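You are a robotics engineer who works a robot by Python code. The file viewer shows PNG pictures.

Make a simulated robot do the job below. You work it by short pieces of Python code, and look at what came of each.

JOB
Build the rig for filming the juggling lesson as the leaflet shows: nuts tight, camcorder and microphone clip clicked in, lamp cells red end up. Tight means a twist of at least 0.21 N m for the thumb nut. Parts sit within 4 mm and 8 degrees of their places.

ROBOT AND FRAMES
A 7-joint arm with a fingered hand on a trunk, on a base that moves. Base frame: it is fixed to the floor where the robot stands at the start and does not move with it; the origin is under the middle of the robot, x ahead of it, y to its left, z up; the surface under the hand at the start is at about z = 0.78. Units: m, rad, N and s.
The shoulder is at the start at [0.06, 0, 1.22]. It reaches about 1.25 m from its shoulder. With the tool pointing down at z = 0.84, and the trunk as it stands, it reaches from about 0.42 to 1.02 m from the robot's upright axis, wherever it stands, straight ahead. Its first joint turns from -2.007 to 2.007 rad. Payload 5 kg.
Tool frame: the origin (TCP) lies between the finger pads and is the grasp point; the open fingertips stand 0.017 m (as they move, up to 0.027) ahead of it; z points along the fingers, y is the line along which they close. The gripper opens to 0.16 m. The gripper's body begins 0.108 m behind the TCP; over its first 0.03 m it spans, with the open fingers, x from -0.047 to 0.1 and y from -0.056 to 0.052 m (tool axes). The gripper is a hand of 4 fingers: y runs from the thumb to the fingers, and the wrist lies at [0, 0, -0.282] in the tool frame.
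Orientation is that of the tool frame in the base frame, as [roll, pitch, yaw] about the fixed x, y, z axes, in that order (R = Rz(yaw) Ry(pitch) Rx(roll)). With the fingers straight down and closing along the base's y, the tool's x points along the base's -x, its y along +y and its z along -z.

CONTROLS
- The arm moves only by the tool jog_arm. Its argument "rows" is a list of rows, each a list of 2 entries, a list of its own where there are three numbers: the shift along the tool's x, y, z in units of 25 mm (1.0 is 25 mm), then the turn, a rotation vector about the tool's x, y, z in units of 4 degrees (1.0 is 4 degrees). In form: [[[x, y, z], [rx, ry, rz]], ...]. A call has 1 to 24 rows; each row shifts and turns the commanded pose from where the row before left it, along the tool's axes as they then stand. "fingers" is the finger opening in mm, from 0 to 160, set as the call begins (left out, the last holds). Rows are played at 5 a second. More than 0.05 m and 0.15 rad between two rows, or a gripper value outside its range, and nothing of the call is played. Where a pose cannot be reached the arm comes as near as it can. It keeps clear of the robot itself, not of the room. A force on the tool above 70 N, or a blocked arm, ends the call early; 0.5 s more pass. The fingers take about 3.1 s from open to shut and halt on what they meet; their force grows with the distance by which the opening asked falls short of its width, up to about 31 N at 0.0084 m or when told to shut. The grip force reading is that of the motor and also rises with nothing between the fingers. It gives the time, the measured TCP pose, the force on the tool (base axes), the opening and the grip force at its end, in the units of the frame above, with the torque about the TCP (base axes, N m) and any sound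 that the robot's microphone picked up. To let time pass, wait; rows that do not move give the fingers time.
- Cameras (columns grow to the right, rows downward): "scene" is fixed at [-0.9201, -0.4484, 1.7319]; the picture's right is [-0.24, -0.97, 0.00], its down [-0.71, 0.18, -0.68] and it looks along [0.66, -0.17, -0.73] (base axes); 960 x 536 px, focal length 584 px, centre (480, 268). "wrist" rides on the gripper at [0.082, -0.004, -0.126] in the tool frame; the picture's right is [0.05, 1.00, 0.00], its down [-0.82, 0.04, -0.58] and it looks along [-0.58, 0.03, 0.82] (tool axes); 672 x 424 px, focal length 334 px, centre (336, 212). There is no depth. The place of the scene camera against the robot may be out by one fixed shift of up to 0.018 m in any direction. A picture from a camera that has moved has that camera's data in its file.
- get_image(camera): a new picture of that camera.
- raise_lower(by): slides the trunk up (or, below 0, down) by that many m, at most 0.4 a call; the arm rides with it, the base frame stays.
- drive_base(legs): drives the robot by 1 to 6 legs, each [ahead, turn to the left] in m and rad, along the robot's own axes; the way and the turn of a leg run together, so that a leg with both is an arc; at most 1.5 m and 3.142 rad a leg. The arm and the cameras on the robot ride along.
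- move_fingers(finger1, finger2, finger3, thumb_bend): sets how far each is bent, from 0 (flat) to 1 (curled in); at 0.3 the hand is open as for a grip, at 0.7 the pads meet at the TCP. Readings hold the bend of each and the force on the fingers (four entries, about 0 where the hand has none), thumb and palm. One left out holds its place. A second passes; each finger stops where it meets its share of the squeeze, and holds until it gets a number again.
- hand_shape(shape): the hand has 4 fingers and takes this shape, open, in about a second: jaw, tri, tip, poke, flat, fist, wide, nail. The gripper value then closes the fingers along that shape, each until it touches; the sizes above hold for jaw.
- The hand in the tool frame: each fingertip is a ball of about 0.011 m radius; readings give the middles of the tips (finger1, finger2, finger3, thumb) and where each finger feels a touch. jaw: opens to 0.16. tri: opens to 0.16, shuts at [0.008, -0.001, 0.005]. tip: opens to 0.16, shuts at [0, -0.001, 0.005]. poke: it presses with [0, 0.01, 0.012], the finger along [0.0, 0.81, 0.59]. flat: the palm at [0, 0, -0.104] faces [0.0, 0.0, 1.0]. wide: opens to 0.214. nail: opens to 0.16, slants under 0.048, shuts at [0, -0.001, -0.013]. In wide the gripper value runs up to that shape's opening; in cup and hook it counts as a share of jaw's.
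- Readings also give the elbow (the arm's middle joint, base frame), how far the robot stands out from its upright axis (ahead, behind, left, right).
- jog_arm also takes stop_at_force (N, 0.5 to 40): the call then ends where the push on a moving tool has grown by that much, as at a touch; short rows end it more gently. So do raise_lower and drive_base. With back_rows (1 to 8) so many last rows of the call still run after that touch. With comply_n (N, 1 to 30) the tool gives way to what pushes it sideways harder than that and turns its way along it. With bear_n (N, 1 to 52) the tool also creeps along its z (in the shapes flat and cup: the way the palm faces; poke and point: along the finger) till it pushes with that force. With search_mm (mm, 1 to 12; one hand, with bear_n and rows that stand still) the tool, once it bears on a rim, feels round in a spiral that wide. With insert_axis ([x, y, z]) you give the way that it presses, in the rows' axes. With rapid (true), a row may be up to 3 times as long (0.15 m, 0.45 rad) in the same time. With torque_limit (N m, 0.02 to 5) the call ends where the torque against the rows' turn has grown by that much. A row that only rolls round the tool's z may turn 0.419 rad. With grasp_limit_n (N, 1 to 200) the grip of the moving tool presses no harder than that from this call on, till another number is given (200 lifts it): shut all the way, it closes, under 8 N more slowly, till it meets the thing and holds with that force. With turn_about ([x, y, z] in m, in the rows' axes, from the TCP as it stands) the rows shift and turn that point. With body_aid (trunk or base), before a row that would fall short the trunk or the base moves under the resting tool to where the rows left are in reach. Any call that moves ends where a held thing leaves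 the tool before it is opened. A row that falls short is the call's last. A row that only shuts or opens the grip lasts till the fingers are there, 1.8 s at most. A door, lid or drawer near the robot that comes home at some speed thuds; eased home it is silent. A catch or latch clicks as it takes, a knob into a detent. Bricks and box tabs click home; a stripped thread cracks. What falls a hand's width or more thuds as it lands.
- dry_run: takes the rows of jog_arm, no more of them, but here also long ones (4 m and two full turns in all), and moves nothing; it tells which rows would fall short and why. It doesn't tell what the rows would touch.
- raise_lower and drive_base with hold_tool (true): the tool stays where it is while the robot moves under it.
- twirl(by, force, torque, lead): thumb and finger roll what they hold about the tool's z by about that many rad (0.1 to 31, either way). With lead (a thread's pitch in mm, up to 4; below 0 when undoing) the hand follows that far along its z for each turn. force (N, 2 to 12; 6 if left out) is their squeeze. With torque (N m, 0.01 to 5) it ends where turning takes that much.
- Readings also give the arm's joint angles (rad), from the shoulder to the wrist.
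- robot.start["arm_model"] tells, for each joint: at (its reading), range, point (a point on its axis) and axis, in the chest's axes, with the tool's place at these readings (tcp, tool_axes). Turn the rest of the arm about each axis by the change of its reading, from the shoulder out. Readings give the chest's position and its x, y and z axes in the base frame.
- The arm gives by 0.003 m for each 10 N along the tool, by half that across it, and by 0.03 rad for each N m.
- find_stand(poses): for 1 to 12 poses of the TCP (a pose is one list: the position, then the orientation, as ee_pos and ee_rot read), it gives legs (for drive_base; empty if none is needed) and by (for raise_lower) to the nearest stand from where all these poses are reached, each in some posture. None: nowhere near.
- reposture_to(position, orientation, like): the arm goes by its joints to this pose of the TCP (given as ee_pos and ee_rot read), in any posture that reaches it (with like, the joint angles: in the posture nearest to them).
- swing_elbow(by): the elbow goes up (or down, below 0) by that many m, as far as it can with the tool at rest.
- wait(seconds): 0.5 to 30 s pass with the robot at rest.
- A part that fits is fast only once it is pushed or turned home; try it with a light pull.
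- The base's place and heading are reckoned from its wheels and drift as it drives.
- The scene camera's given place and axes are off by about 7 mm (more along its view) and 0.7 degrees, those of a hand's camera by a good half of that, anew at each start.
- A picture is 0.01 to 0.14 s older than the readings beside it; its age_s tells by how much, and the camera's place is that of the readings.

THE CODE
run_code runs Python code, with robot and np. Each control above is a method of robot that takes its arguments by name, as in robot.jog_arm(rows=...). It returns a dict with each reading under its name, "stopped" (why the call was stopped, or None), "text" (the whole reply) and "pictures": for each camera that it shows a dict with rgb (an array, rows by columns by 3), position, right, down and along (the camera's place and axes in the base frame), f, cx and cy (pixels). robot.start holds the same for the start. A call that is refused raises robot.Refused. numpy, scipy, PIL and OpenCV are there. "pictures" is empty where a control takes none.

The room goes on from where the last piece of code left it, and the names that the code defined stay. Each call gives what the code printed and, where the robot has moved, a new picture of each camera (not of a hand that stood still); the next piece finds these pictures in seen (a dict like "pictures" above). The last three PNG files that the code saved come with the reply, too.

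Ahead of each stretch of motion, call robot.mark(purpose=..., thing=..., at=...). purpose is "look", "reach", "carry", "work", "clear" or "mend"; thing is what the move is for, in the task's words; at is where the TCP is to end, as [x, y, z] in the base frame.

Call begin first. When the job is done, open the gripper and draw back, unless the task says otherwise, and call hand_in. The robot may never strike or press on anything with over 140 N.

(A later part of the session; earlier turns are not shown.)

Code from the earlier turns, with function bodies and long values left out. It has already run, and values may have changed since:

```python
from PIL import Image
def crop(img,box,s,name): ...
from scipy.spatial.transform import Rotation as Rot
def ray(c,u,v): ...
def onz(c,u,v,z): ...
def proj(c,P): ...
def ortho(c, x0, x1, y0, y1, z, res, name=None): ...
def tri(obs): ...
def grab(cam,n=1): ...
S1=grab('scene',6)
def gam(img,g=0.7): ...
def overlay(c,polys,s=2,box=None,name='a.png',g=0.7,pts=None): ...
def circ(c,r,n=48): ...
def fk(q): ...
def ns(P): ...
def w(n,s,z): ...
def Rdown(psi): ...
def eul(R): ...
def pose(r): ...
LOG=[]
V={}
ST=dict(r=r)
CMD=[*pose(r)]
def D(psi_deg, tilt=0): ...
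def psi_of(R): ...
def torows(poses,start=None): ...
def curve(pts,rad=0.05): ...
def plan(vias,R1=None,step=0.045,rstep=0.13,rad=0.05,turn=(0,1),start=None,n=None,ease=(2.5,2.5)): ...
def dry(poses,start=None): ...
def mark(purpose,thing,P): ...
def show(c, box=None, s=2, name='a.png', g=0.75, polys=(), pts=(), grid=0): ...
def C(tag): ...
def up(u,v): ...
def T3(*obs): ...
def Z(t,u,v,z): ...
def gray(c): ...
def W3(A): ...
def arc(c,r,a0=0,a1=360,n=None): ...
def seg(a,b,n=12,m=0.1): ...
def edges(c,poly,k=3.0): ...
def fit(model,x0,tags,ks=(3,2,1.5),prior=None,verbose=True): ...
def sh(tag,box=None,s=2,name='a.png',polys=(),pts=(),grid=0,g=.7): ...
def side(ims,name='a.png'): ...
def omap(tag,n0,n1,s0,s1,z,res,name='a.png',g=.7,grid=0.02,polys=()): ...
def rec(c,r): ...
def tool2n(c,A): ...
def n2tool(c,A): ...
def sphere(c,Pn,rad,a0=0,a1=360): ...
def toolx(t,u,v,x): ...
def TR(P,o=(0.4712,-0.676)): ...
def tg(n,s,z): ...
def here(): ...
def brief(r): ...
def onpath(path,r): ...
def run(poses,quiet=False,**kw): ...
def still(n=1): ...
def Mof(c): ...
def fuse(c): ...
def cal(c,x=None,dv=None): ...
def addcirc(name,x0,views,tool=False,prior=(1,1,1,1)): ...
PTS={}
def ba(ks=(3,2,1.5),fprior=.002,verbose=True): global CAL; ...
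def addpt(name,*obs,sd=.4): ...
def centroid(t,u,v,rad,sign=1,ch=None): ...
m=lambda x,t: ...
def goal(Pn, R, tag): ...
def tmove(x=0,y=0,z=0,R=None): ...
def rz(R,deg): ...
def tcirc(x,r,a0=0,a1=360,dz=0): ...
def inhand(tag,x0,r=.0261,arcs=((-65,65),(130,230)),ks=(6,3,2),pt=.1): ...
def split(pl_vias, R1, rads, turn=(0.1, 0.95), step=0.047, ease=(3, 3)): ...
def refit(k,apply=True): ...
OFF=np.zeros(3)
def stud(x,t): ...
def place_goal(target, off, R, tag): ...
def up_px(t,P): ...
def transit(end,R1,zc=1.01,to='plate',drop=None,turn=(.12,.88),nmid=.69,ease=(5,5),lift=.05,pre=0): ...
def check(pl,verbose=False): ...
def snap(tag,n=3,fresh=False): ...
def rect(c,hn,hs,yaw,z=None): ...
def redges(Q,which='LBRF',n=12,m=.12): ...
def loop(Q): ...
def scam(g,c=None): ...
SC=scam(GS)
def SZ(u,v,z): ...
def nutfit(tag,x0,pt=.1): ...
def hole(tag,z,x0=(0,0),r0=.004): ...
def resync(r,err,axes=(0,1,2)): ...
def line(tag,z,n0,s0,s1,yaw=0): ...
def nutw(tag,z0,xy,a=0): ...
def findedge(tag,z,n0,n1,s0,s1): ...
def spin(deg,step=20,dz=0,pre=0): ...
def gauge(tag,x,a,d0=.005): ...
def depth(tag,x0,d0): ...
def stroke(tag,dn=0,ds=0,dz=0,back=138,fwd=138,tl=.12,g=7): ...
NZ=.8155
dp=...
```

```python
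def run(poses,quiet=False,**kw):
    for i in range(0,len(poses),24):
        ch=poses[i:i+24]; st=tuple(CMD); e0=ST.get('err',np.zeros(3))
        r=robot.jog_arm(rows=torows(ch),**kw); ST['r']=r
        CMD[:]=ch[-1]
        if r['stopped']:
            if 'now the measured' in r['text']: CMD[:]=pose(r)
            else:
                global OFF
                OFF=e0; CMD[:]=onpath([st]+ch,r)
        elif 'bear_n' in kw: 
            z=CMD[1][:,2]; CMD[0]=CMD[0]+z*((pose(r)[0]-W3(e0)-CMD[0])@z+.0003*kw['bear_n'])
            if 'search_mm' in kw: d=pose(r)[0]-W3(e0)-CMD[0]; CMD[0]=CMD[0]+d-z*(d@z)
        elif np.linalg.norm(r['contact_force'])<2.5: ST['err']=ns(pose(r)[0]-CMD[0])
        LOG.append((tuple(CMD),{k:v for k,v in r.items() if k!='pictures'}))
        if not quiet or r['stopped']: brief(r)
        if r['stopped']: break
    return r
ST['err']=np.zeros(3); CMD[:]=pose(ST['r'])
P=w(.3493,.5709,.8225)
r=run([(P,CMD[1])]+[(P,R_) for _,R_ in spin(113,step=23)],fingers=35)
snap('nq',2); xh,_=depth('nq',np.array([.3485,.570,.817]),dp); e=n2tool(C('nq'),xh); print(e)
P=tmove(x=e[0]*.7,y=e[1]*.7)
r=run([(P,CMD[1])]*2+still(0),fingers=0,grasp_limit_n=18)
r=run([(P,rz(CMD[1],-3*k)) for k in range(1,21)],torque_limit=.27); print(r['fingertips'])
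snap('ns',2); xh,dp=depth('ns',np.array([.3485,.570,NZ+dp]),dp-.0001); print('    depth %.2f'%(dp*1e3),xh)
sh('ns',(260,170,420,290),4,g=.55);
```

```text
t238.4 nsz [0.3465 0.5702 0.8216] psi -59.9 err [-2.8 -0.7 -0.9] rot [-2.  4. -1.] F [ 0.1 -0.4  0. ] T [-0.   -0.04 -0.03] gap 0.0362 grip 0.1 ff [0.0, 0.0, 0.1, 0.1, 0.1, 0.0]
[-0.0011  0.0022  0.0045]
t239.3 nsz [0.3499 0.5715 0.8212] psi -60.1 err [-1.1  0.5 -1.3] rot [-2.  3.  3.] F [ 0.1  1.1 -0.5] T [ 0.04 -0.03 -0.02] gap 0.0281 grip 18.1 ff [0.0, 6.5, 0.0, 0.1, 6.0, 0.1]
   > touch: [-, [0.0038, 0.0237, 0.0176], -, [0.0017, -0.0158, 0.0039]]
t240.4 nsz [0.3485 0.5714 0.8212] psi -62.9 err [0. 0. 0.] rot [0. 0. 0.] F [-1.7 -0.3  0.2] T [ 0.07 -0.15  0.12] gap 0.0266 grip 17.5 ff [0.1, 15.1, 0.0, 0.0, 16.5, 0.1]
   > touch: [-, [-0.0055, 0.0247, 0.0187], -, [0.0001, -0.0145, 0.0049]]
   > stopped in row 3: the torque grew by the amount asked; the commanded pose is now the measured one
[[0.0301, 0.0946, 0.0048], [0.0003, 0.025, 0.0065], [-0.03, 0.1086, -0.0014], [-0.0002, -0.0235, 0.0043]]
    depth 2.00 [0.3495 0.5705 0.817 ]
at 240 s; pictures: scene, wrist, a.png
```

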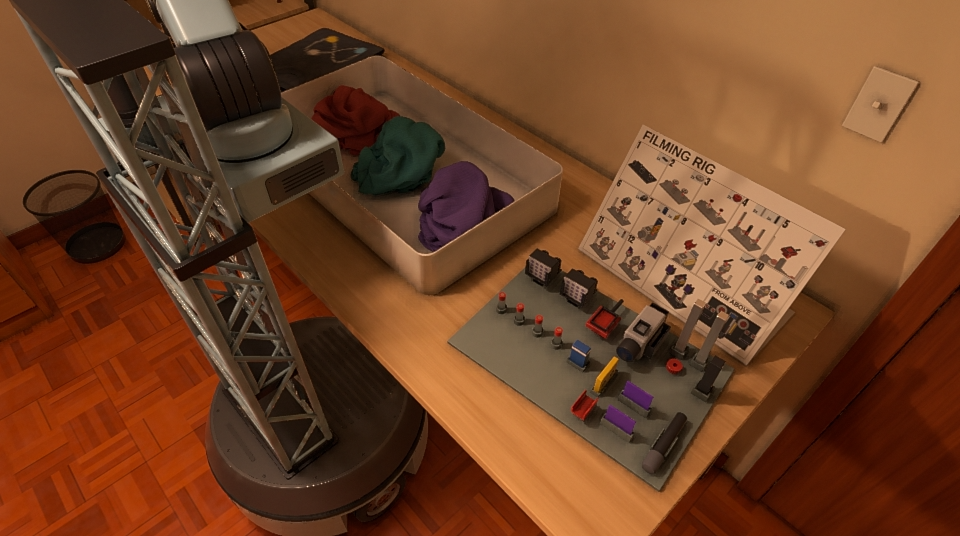

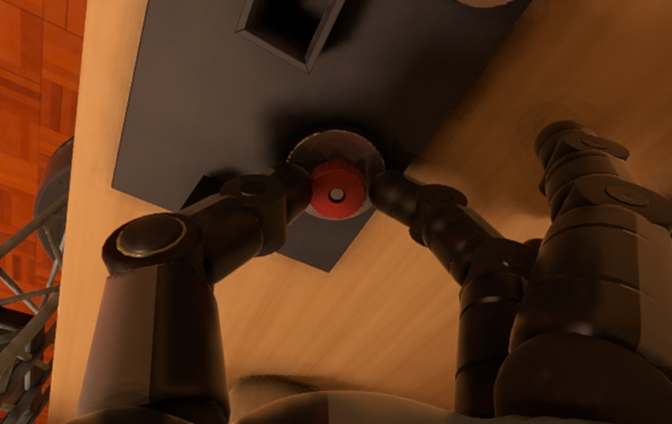

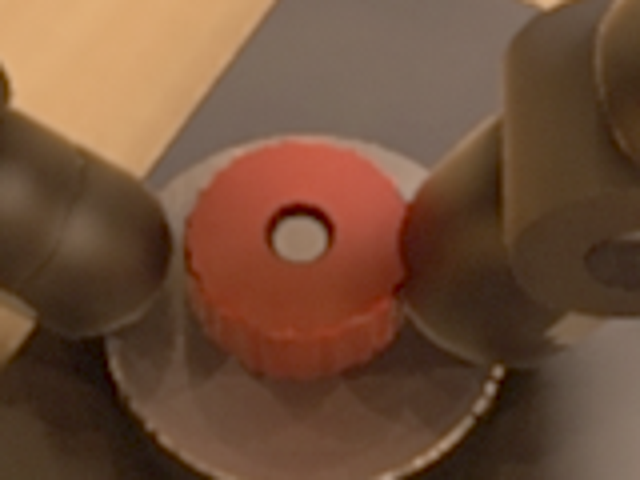

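```python
P=CMD[0]+[0,0,.0022]
mark('mend','first thumb nut',P)
r=run([(CMD[0],CMD[1]),(P,rz(CMD[1],8)),(P,rz(CMD[1],16))],fingers=35)
snap('nq',2); xh,_=depth('nq',np.array([.3485,.570,.817]),dp); e=n2tool(C('nq'),xh); print(e,ns(V['nq']['Pt']))
P=tmove(x=e[0]*.7,y=e[1]*.7)
mark('work','first thumb nut',P)
r=run([(P,CMD[1])]*3,fingers=0,grasp_limit_n=12); print(r['fingertips'])
snap('ns',2); sh('ns',(260,170,420,290),4,g=.55);
```

```text
t242.3 nsz [0.351  0.5723 0.8226] psi -47.4 err [ 2.4  0.9 -0.8] rot [ 3. -1.  8.] F [ 0.7  0.1 -0.2] T [ 0.02 -0.01 -0.01] gap 0.0344 grip 0.0 ff [0.0, 0.1, 0.1, 0.0, 0.0, 0.1]
[ 0.0007 -0.0018  0.0054] [0.3504 0.5715 0.8224]
t243.4 nsz [0.3483 0.5723 0.8238] psi -47.6 err [1.  1.5 0.4] rot [ 6. -0. 12.] F [ 1.7  1.7 -0.3] T [ 0.03 -0.01  0.01] gap 0.0224 grip 12.5 ff [0.1, 10.1, 0.0, 0.1, 8.2, 0.0]
   > mean force: [0.65, -0.31, 0.24]
   > touch: [-, [-0.0002, 0.0126, 0.006], -, [0.0005, -0.014, 0.0034]]
[[0.0294, 0.1157, -0.0064], [0.0003, 0.0207, 0.0059], [-0.03, 0.1189, -0.01], [0.0006, -0.0245, 0.0046]]
at 243 s; pictures: scene, wrist, a.png
```

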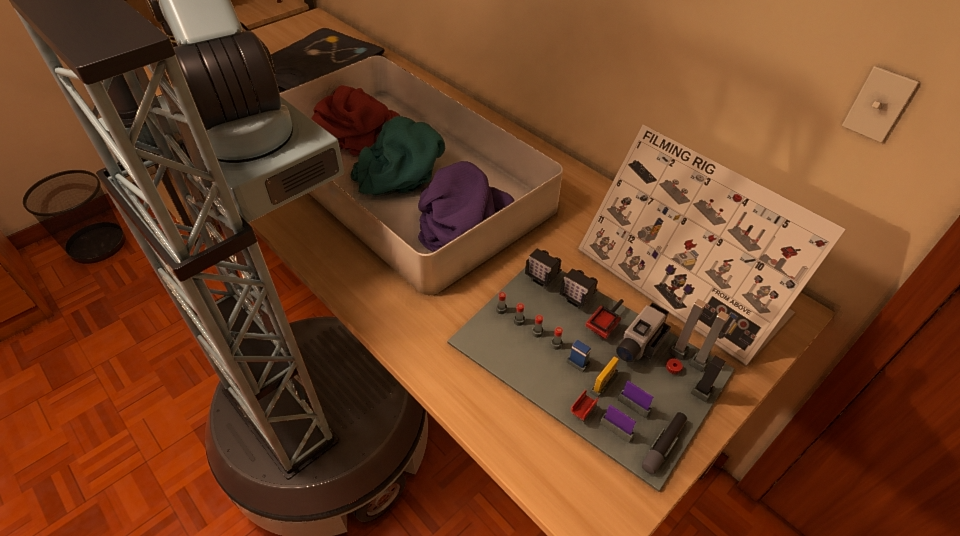

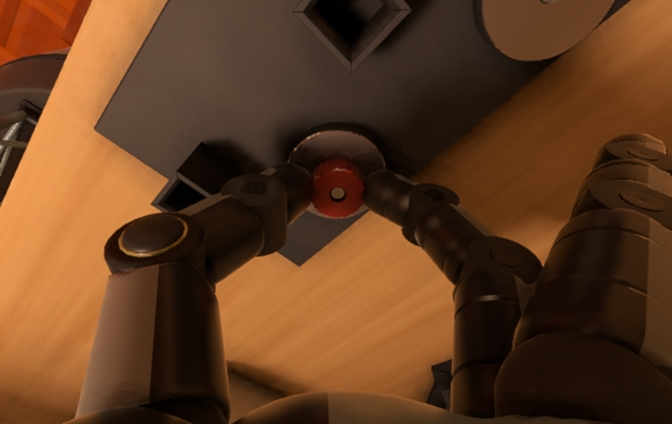

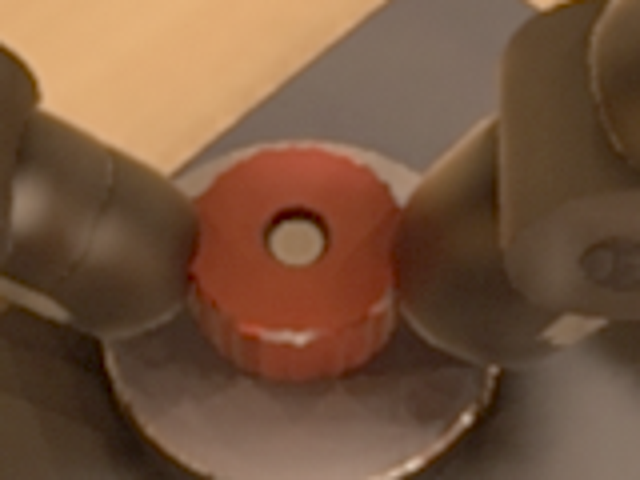

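```python
P=CMD[0].copy(); R=CMD[1].copy()
r=run([(P,rz(R,-a)) for a in np.r_[3,7:126:7]],torque_limit=.18); print(r['fingertips'])
snap('ns',2); xh,dp=depth('ns',np.array([.3485,.570,.817]),.0012); print('    depth %.2f'%(dp*1e3),xh)
sh('ns',(260,170,420,290),4,g=.55);
```

```text
t247.0 nsz [0.3488 0.5718 0.8228] psi -109.3 err [0. 0. 0.] rot [0. 0. 0.] F [1.6 0.2 0. ] T [-0.02 -0.05  0.16] gap 0.0229 grip 12.4 ff [0.0, 12.9, 0.0, 0.0, 10.9, 0.0]
   > touch: [-, [-0.0011, 0.0143, 0.0058], -, [0.0009, -0.0142, 0.0045]]
   > stopped in row 11: the torque grew by the amount asked; the commanded pose is now the measured one
[[0.0304, 0.0962, 0.0045], [0.0, 0.0221, 0.0069], [-0.0289, 0.0941, 0.0054], [0.0, -0.0238, 0.0041]]
    depth 0.97 [0.3488 0.5709 0.817 ]
at 247 s; pictures: scene, wrist, a.png
```

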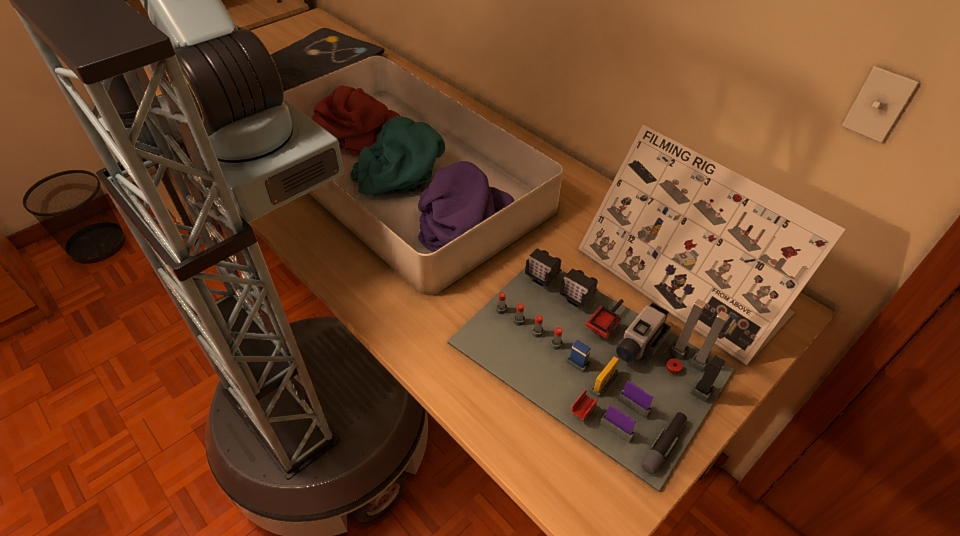

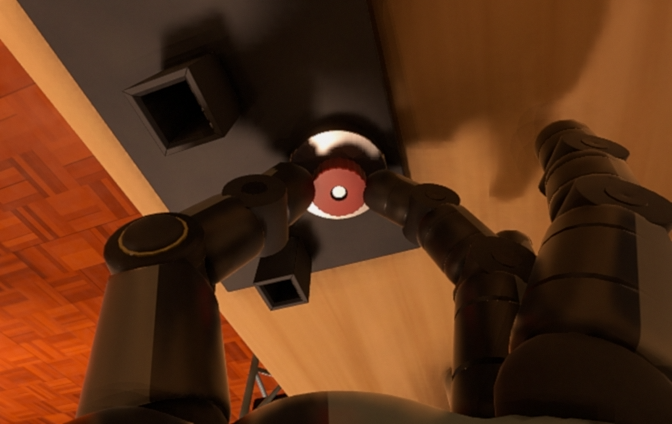

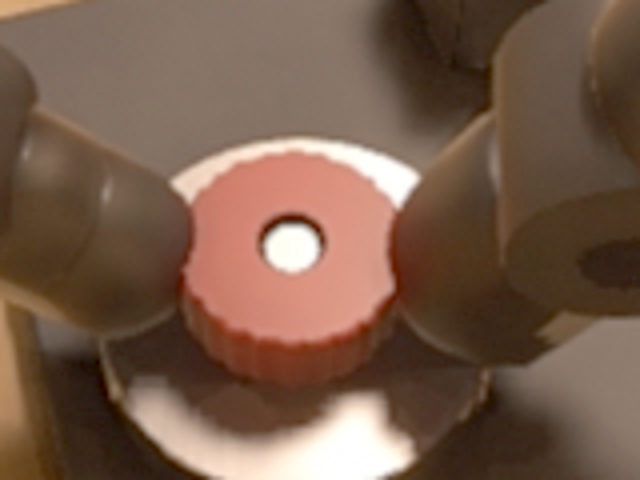

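```python
P=CMD[0].copy(); R=CMD[1].copy()
r=run([(P,R)]*2,fingers=0,grasp_limit_n=22)
r=run([(P,rz(R,-a)) for a in np.arange(2.5,61,2.5)],torque_limit=.13); print(r['fingertips'])
tz=[r['wrist_torque'][2]]+[robot.wait(seconds=.5)['wrist_torque'][2] for i in range(3)]; print(tz)
snap('ns',2); sh('ns',(260,170,420,290),4,g=.55);
```

```text
t247.7 nsz [0.3488 0.5717 0.8225] psi -109.2 err [ 0.  -0.1 -0.3] rot [ 0.  0. -2.] F [ 1.8 -0.7  0.2] T [-0.   -0.07  0.2 ] gap 0.0229 grip 22.4 ff [0.0, 21.5, 0.1, 0.1, 19.6, 0.0]
   > mean force: [1.74, -1.33, 0.51]
   > touch: [-, [-0.0011, 0.0138, 0.0056], -, [0.0005, -0.0141, 0.0039]]
t251.7 nsz [0.3487 0.5714 0.8231] psi -141.7 err [0. 0. 0.] rot [0. 0. 0.] F [ 1.3 -2.   1. ] T [-0.02  0.01  0.3 ] gap 0.0229 grip 22.3 ff [0.0, 22.4, 0.0, 0.0, 21.1, 0.0]
   > touch: [-, [-0.0013, 0.014, 0.0057], -, [0.002, -0.0128, 0.005]]
   > stopped in row 14: the torque grew by the amount asked; the commanded pose is now the measured one
[[0.0302, 0.0949, 0.0033], [0.0001, 0.0212, 0.0053], [-0.03, 0.0948, 0.0055], [0.0005, -0.0224, 0.0033]]
[0.3, 0.23, 0.28, 0.28]
at 253 s; pictures: scene, wrist, a.png
```

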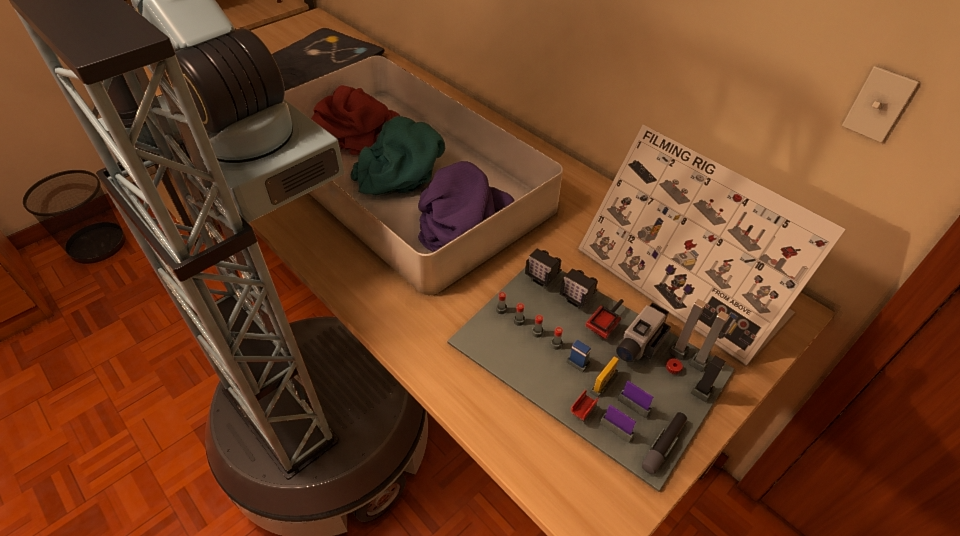

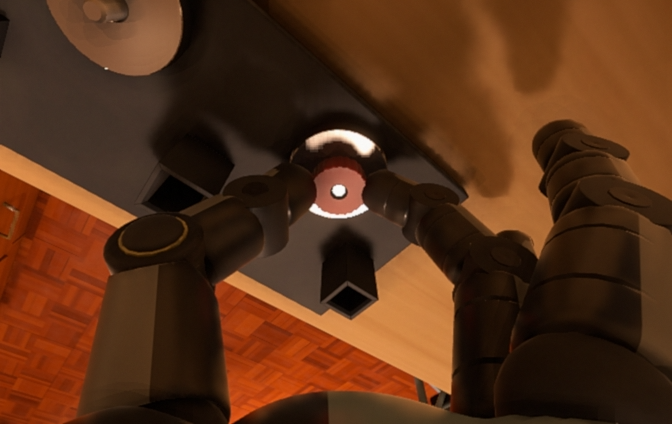

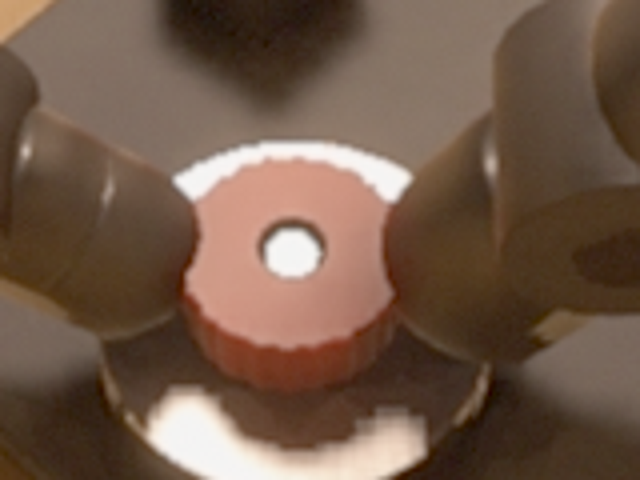

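```python
print('plate edge',findedge('ns',.7895,.236,.256,.535,.57))
def TS(su,sv,*obs):
    P,e=tri([(SC,su,sv)]+[(C(t),*up(u,v)) for t,u,v in obs]); return ns(P),np.round(e,1).tolist()
print('postA top',TS(699.5,302.3,('t0',469,238)))
print('black top',TS(718,361.2,('t0',547.8,313.7)))
print('postB top',[SZ(722.4,315.6,z) for z in (.92,.93,.94)])
side([sh('t0',(340,215,580,370),3.2,None,grid=20),np.array(Image.fromarray(gam(S1['rgb'])).crop((610,290,740,410)).resize((520,480),Image.BICUBIC))])
omap('t0',.6,.76,-.92,-.70,.801,.00025,'b.png');
```

```text
plate edge (array([ 0.2442, -0.0245]), np.float64(0.0001))
postA top (array([ 0.695 , -0.7904,  0.936 ]), [[0.2, -0.1], [0.2, -0.4]])
black top (array([ 0.6568, -0.8712,  0.8847]), [[0.1, -0.0], [0.1, -0.2]])
postB top [array([ 0.7142, -0.8286,  0.92  ]), array([ 0.7051, -0.8311,  0.93  ]), array([ 0.6959, -0.8336,  0.94  ])]
at 253 s; pictures: a.png, b.png
```

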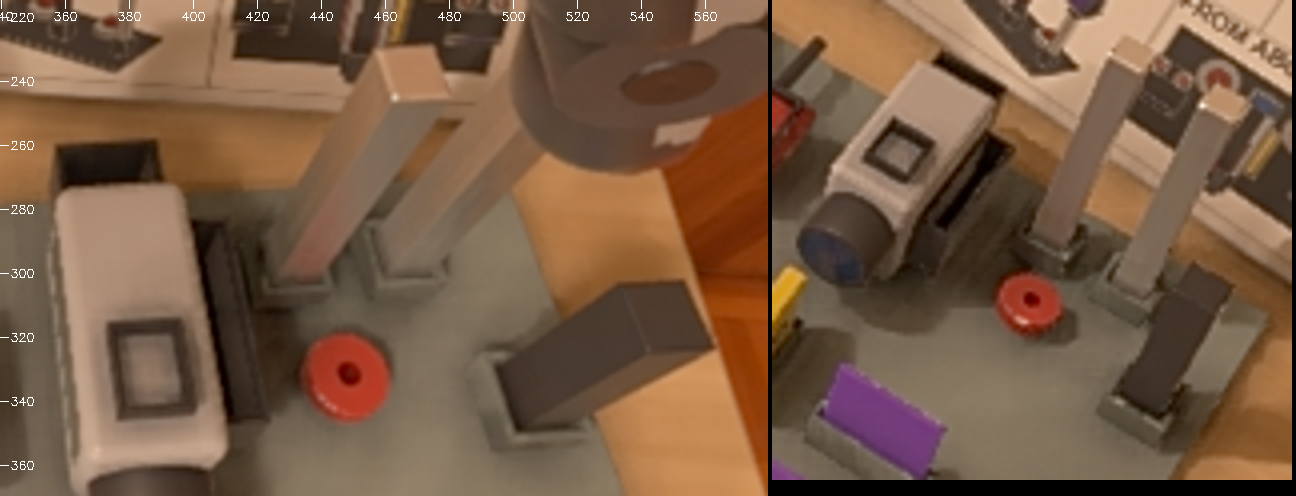

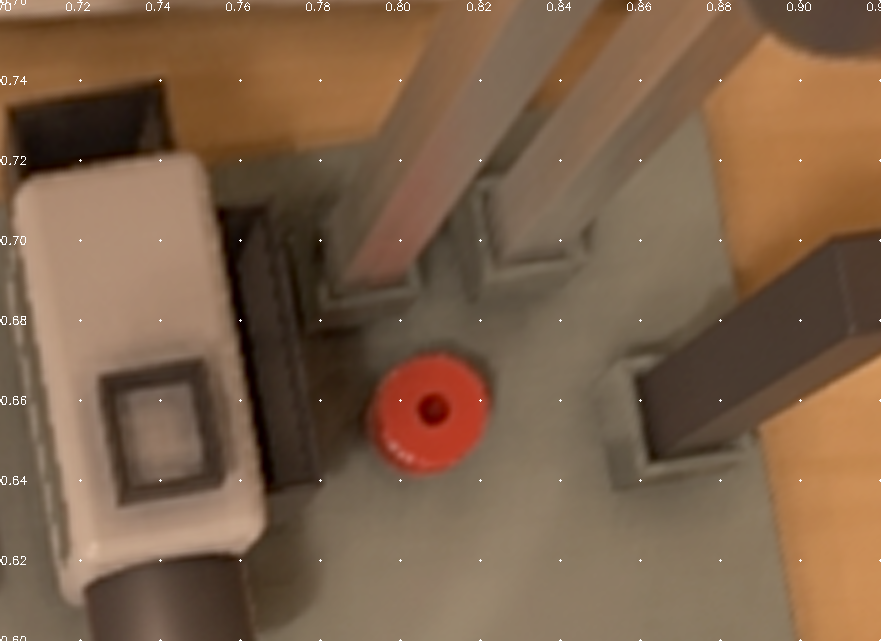

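```python
P=CMD[0].copy(); R=CMD[1].copy()
mark('clear','first thumb nut',P+[0,0,.05])
r=run([(P,R)]+[(P+[0,0,d],R) for d in (.006,.02,.038,.05)],fingers=38,grasp_limit_n=8)
r=robot.move_fingers(finger1=1.0,finger3=1.0,finger2=0.3,thumb_bend=0.6); ST['r']=r; brief(r); print(r['fingertips'],r['bend'],r['shape'])
c=snap('m0',3,fresh=True); print(ST['r']['fingertips'],ST['r']['bend']); sh('m0',s=1.6,g=.55,grid=50);
```

```text
t255.5 nsz [0.3497 0.5699 0.8735] psi -142.0 err [ 1.  -1.5  0.4] rot [-0. -1.  5.] F [ 0.  -0.6  0.4] T [-0.03 -0.03 -0.02] gap 0.0384 grip 0.0 ff [0.0, 0.0, 0.0, 0.1, 0.0, 0.1]
t256.8 nsz [0.3484 0.5693 0.8731] psi -142.0 err [-0.3 -2.1 -0. ] rot [-0. -1.  5.] F [-0.2 -0.4 -0.1] T [-0.   -0.02 -0.05] gap 0.1275 grip 0.1 ff [0.1, 0.0, 0.1, 0.0, 0.0, 0.0]
   > mean force: [-0.07, -0.05, 0.03]
[[0.0301, 0.1062, -0.001], [-0.0002, 0.0514, 0.0071], [-0.0301, 0.1059, 0.0002], [-0.0004, -0.0317, 0.0042]] [0.16, 0.5, 0.16, 0.6] fingers
[[0.0297, 0.096, 0.0056], [-0.0004, 0.0587, 0.0092], [-0.0296, 0.0982, 0.0039], [-0.0004, -0.0317, 0.0042]] [0.24, 0.45, 0.24, 0.6]
at 257 s; pictures: scene, wrist, a.png
```

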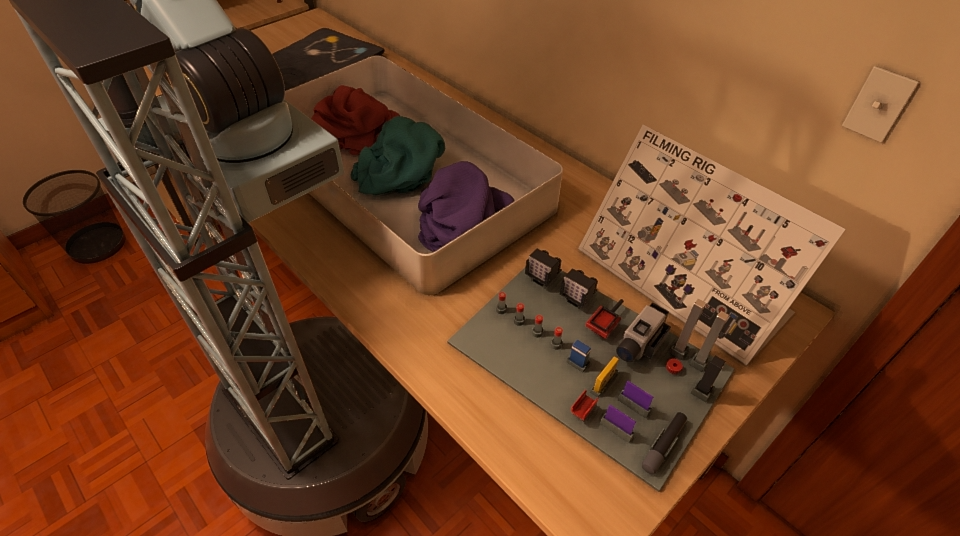

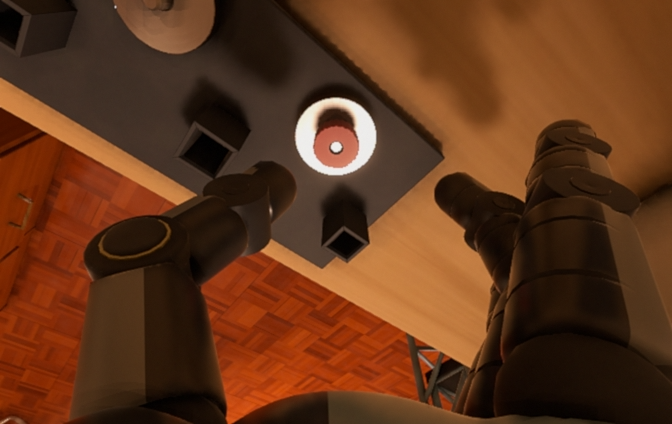

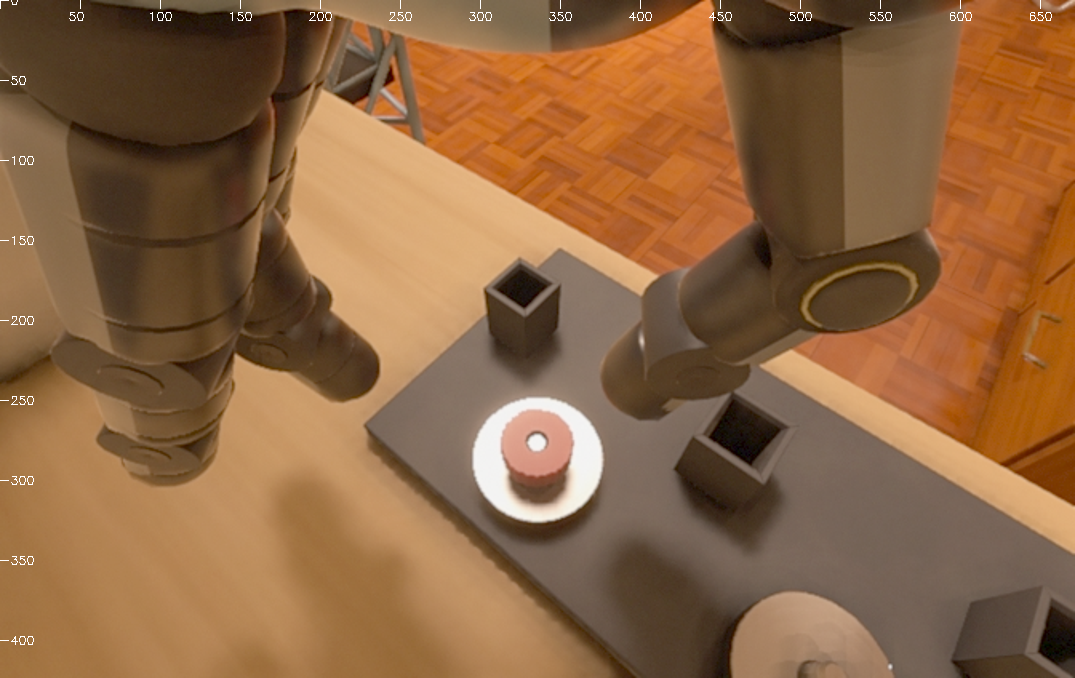

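```python
print('filter top',T3(('t1',478,295),('t2',615,272)),T3(('t1',463,229),('t2',571,170)))
TY=9.65
def fl(o,f,l,z): 
    a=np.radians(TY); return np.array([o[0]+f*np.cos(a)-l*np.sin(a),o[1]+f*np.sin(a)+l*np.cos(a),z])
def tofl(o,P):
    a=np.radians(TY); d=np.array(P[:2])-o[:2]; return np.array([d[0]*np.cos(a)+d[1]*np.sin(a),-d[0]*np.sin(a)+d[1]*np.cos(a),P[2]])
N2=PTS['nut2']['x'].copy()
Rp=D(TY-90)@Rot.from_euler('x',23,degrees=True).as_matrix(); tipv=np.array([0,.091,.006])
T=W3(fl(N2,-.025,-.003,.875))-Rp@tipv
pl=transit(T,Rp,zc=1.01,to='tray',drop=.07,lift=.02,turn=(.05,.8),ease=(4,6))
if check(pl) and len(pl)<=24:
    mark('reach','second thumb nut',T)
    r=run(pl,rapid=True); print(r['joint angles'],r['fingertips'],r['bend'])
    c=snap('m1',3); sh('m1',s=1.8,g=.6,grid=50)
```

```text
filter top (array([ 0.4761, -0.797 ,  0.8467]), [array([0. , 0.1]), array([-0.1, -0.2])]) (array([ 0.5326, -0.7874,  0.8478]), [array([-0.6, -0.8]), array([1.1, 1.2])])
t263.9 nsz [ 0.5451 -0.8317  0.9176] psi -80.7 err [-8.3 -2.7  1.5] rot [-1. -1.  6.] F [-0.1  0.7  0.2] T [-0.05  0.01  0.  ] gap 0.0541 grip 0.0 ff [0.0, 0.0, 0.0, 0.0, 0.0, 0.0]
[0.824, 1.087, -0.508, 1.25, 0.08, 1.007, -1.272] [[0.0302, 0.0275, 0.0199], [0.0002, 0.0668, 0.008], [-0.03, -0.0088, 0.0019], [0.0001, -0.0329, 0.0034]] [0.56, 0.41, 0.77, 0.6]
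at 264 s; pictures: scene, wrist, a.png
```

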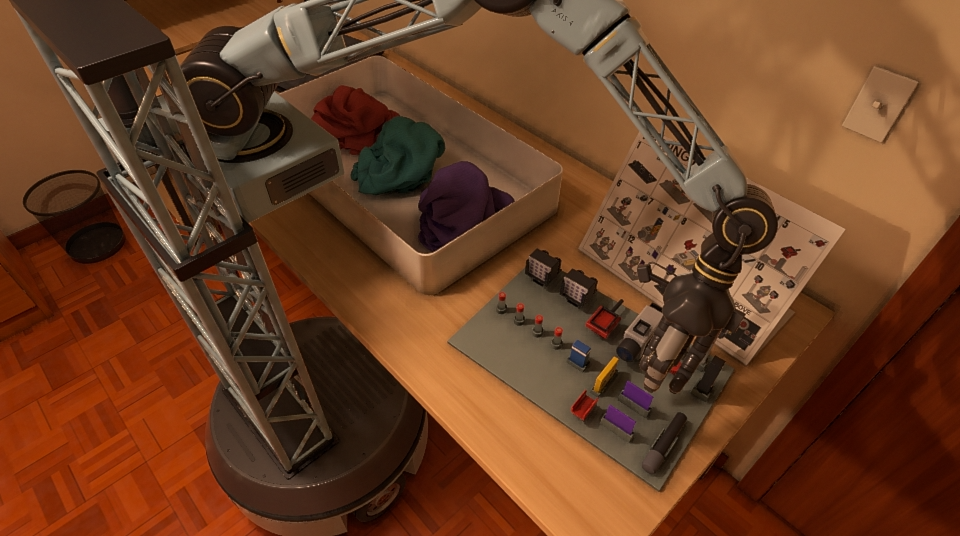

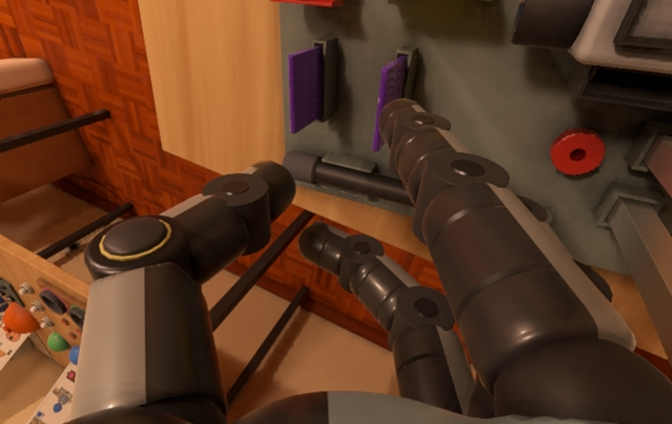

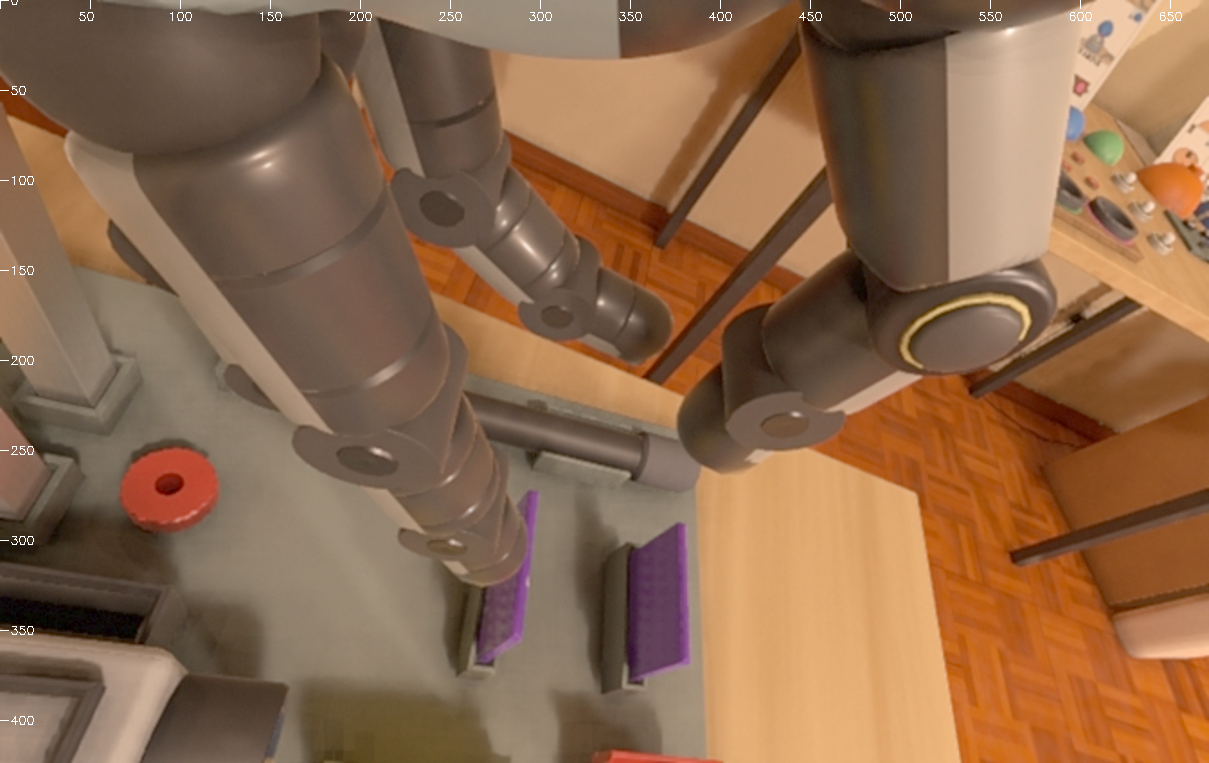

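```python
r=robot.wait(seconds=2); ST['r']=r; brief(r); print(r['fingertips'],r['bend'],r['shape'])
```

```text
t265.9 nsz [ 0.5451 -0.8316  0.9174] psi -80.7 err [-8.2 -2.6  1.3] rot [-1.  1.  6.] F [-0.  -0.1  0.7] T [-0.02 -0.01  0.  ] gap 0.0552 grip 0.0 ff [0.0, 0.0, 0.0, 0.0, 0.0, 0.0]
   > mean force: [-0.04, 0.12, 0.05]
[[0.0294, 0.029, 0.0199], [0.0002, 0.0668, 0.008], [-0.0307, -0.0139, -0.0028], [0.0001, -0.0329, 0.0034]] [0.56, 0.41, 0.79, 0.6] fingers
at 266 s; pictures: scene, wrist
```

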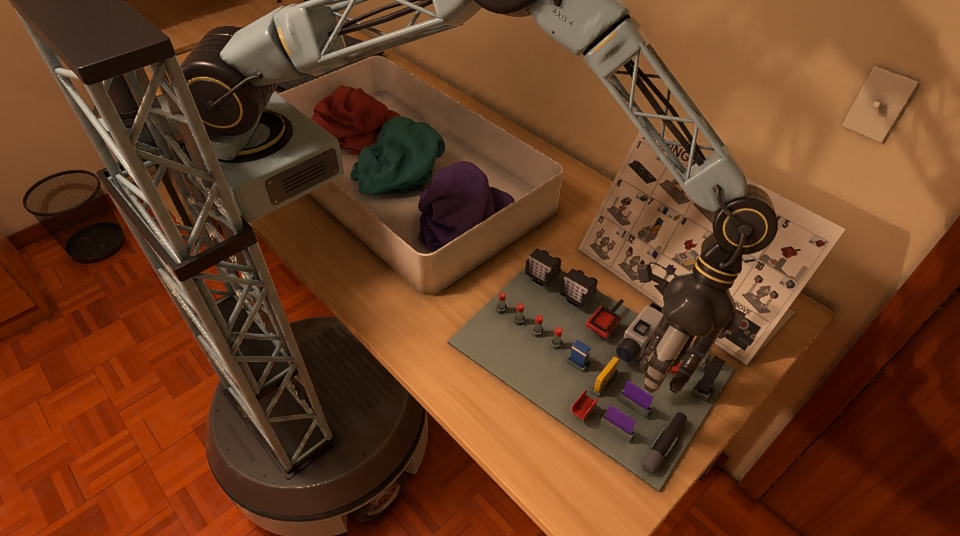

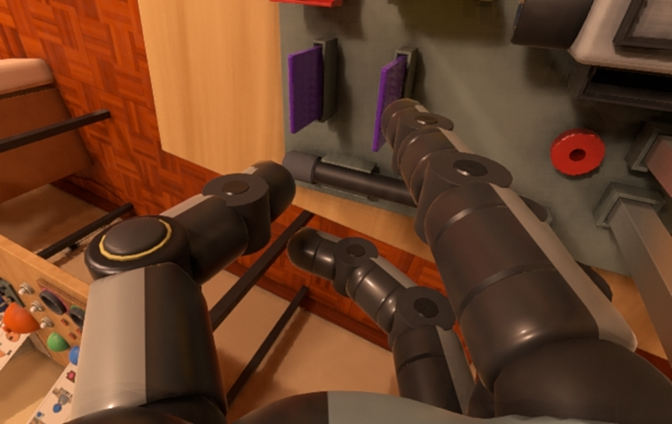

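```python
r=run(still(1),grasp_limit_n=200,quiet=True)
r=robot.move_fingers(finger1=1.0,finger3=1.0,finger2=0.3,thumb_bend=0.6); print(r['fingertips'],r['bend'],r['finger forces'],r['grip_force'])
r=robot.wait(seconds=2); ST['r']=r; print(r['fingertips'],r['bend'],r['finger forces'],r['grip_force'])
```

```text
[[0.0304, -0.0006, 0.0095], [-0.0002, 0.0899, 0.0055], [-0.03, -0.0255, -0.0347], [0.0001, -0.0329, 0.0034]] [0.73, 0.3, 0.93, 0.6] [0.0, 0.0, 0.1, 0.1, 0.0, 0.1] 0.0
[[0.0307, -0.023, -0.0182], [-0.0002, 0.0899, 0.0055], [-0.0304, -0.0253, -0.0531], [0.0003, -0.0307, 0.0042]] [0.86, 0.3, 1.0, 0.61] [0.0, 0.0, 0.1, 0.0, 0.1, 0.0] 0.1
at 270 s; pictures: scene, wrist
```

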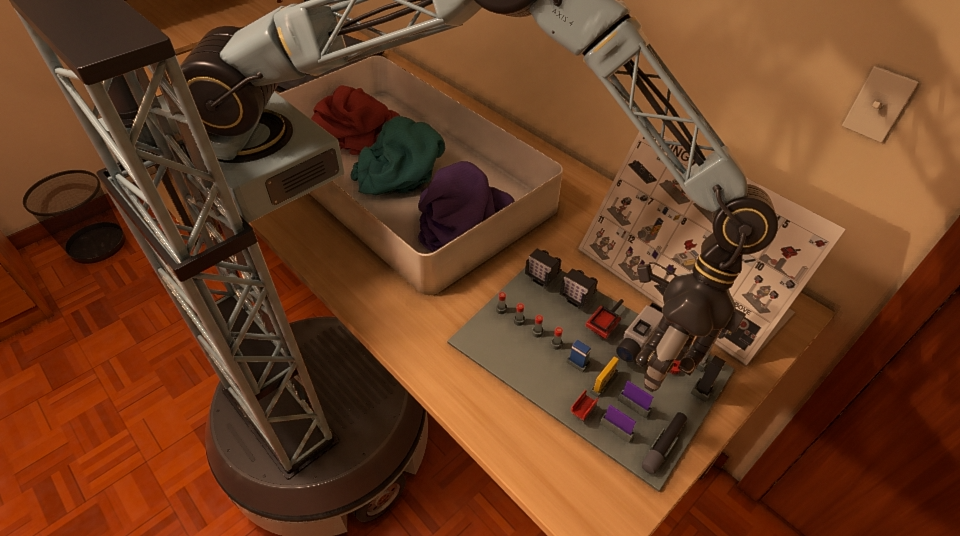

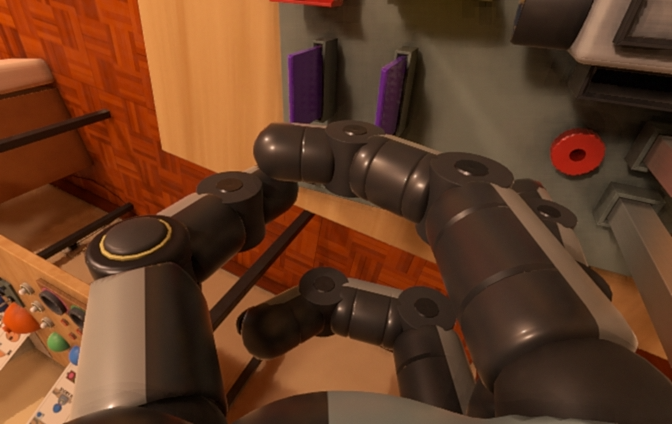

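```python
r=robot.move_fingers(finger1=1.0,thumb_bend=0.3); ST['r']=r; print(r['fingertips'],r['bend'])
f=refit(3)
c=snap('m2',3,fresh=True); print(ST['r']['fingertips'],ST['r']['bend'])
x=fit(lambda x,t:[arc([x[0],x[1],.801],.0137,-60,150),arc([x[0],x[1],.801],.004)],N2[:2],['m2'],ks=(6,3,1.5))
addpt('nut2',*PTS['nut2']['obs'][:2],centroid('m2',93.8,268.5,11,-1,(1,0,0)),sd=.3); print(PTS['nut2']['x'],T3(*PTS['nut2']['obs'])[1])
print('pocket corner',tofl(N2,T3(('m2',98,326),('t0',424,345.5))[0]),'lens',tofl(N2,T3(('m2',160,381),('t0',409,390))[0]))
sh('m2',s=1.5,g=.6,polys=[arc([x[0],x[1],.801],.0137)]);
```

```text
[[0.0296, -0.0259, -0.0423], [-0.0002, 0.0899, 0.0055], [-0.0304, -0.0253, -0.0531], [-0.0002, -0.0919, 0.0033]] [0.95, 0.3, 1.0, 0.31]
G rot [-0.7316 -0.4403 -6.5056] shift [-8.2167 -2.6727  1.4514]
[[ 0.   0.1 -0.1 -1.1 -0.5 -1.5]
 [ 0.  -0.1 -0.1  1.8 -1.4 -0.9]
 [-0.1 -0.1  0.1  0.5  0.2 -0.9]]
[[0.0293, -0.0259, -0.0495], [-0.0002, 0.0899, 0.0055], [-0.0304, -0.0253, -0.0531], [-0.0005, -0.0962, 0.0028]] [0.99, 0.3, 1.0, 0.3]
fit [ 0.6571 -0.811 ] sd [0.0001 0.0001] rms 0.35
[ 0.6574 -0.809   0.8008] [array([-0.8, -0.3]), array([-0.9, -0.1]), array([ 2.5, -2.4])]
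pocket corner [-0.0148  0.03    0.7998] lens [-0.0584  0.0581  0.8239]
at 272 s; pictures: scene, wrist, a.png
```

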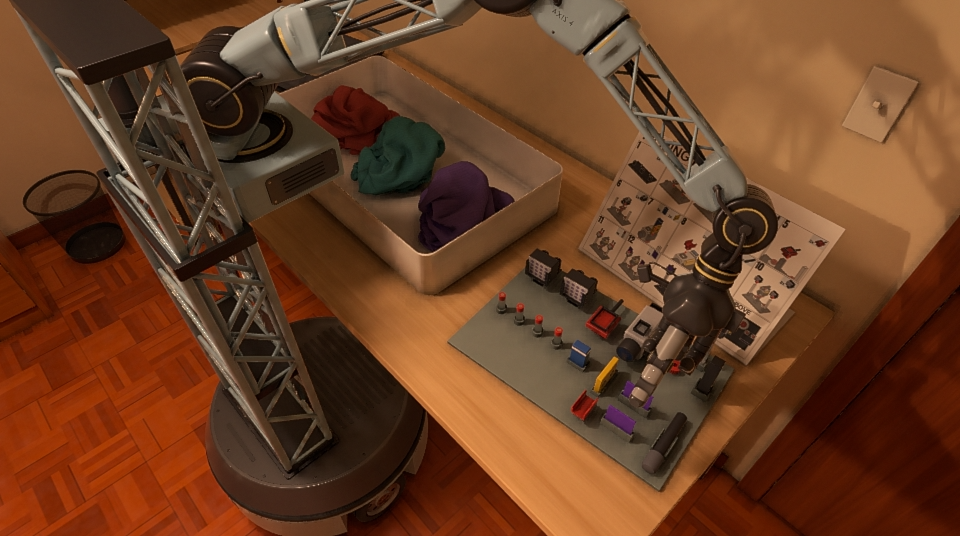

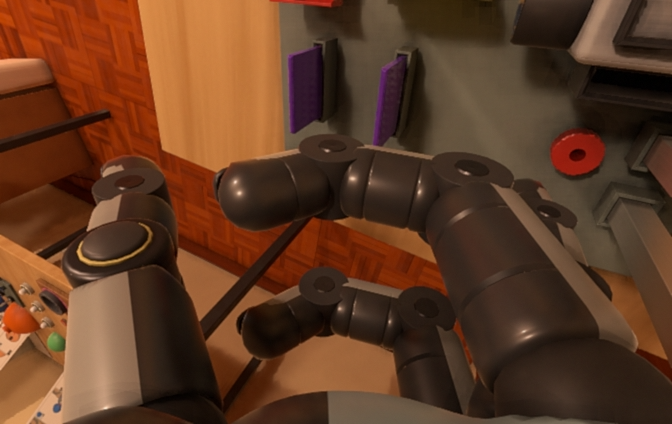

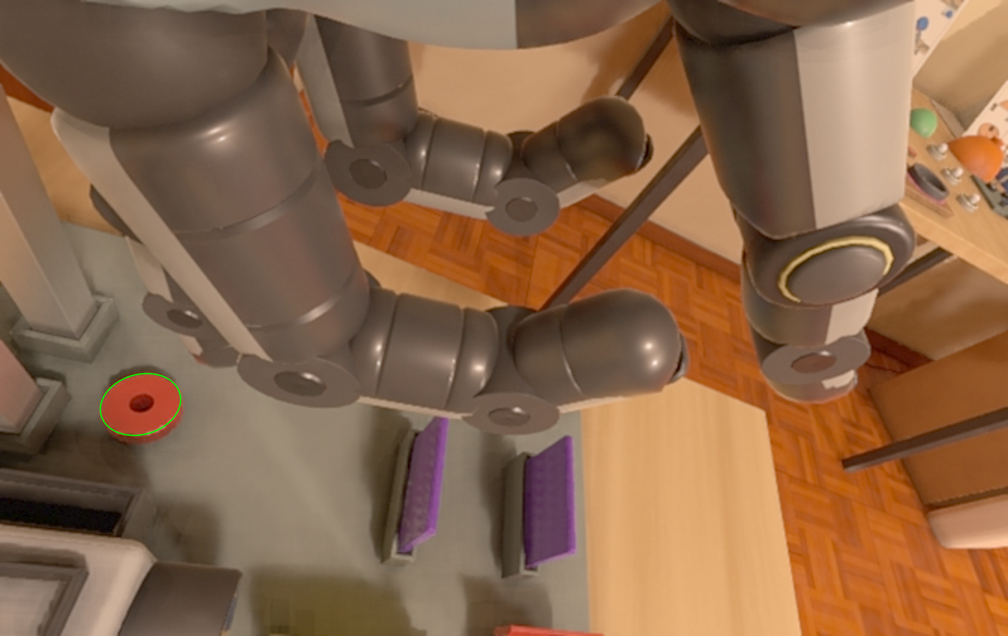

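```python
N2=np.array([.6573,-.810,.801]); tipv=np.array([-.0002,.0899,.0055])
P,R=place_goal([N2[0],N2[1],.824],tipv,Rp,'m2')
mark('reach','second thumb nut',P-[0,0,.012])
r=run(plan([P+[0,0,.02],P],R,step=.02,rad=.02,ease=(1,2)))
c=snap('m3',2); print(tool2n(C('m3'),tipv))
a=sh('m3',(0,120,260,360),3,None,g=.6,polys=[arc(N2,.0137),sphere(C('m3'),tool2n(C('m3'),tipv),.011)]); side([a])
```

```text
t273.2 nsz [ 0.5773 -0.8213  0.8625] psi -80.7 err [-1.   2.2 -1.3] rot [-1.  1.  5.] F [ 0.3 -0.1  0.4] T [-0.01  0.   -0.01] gap 0.078 grip 0.0 ff [0.0, 0.1, 0.1, 0.0, 0.0, 0.0]
[ 0.657  -0.8091  0.8219]
at 273 s; pictures: scene, wrist, a.png
```

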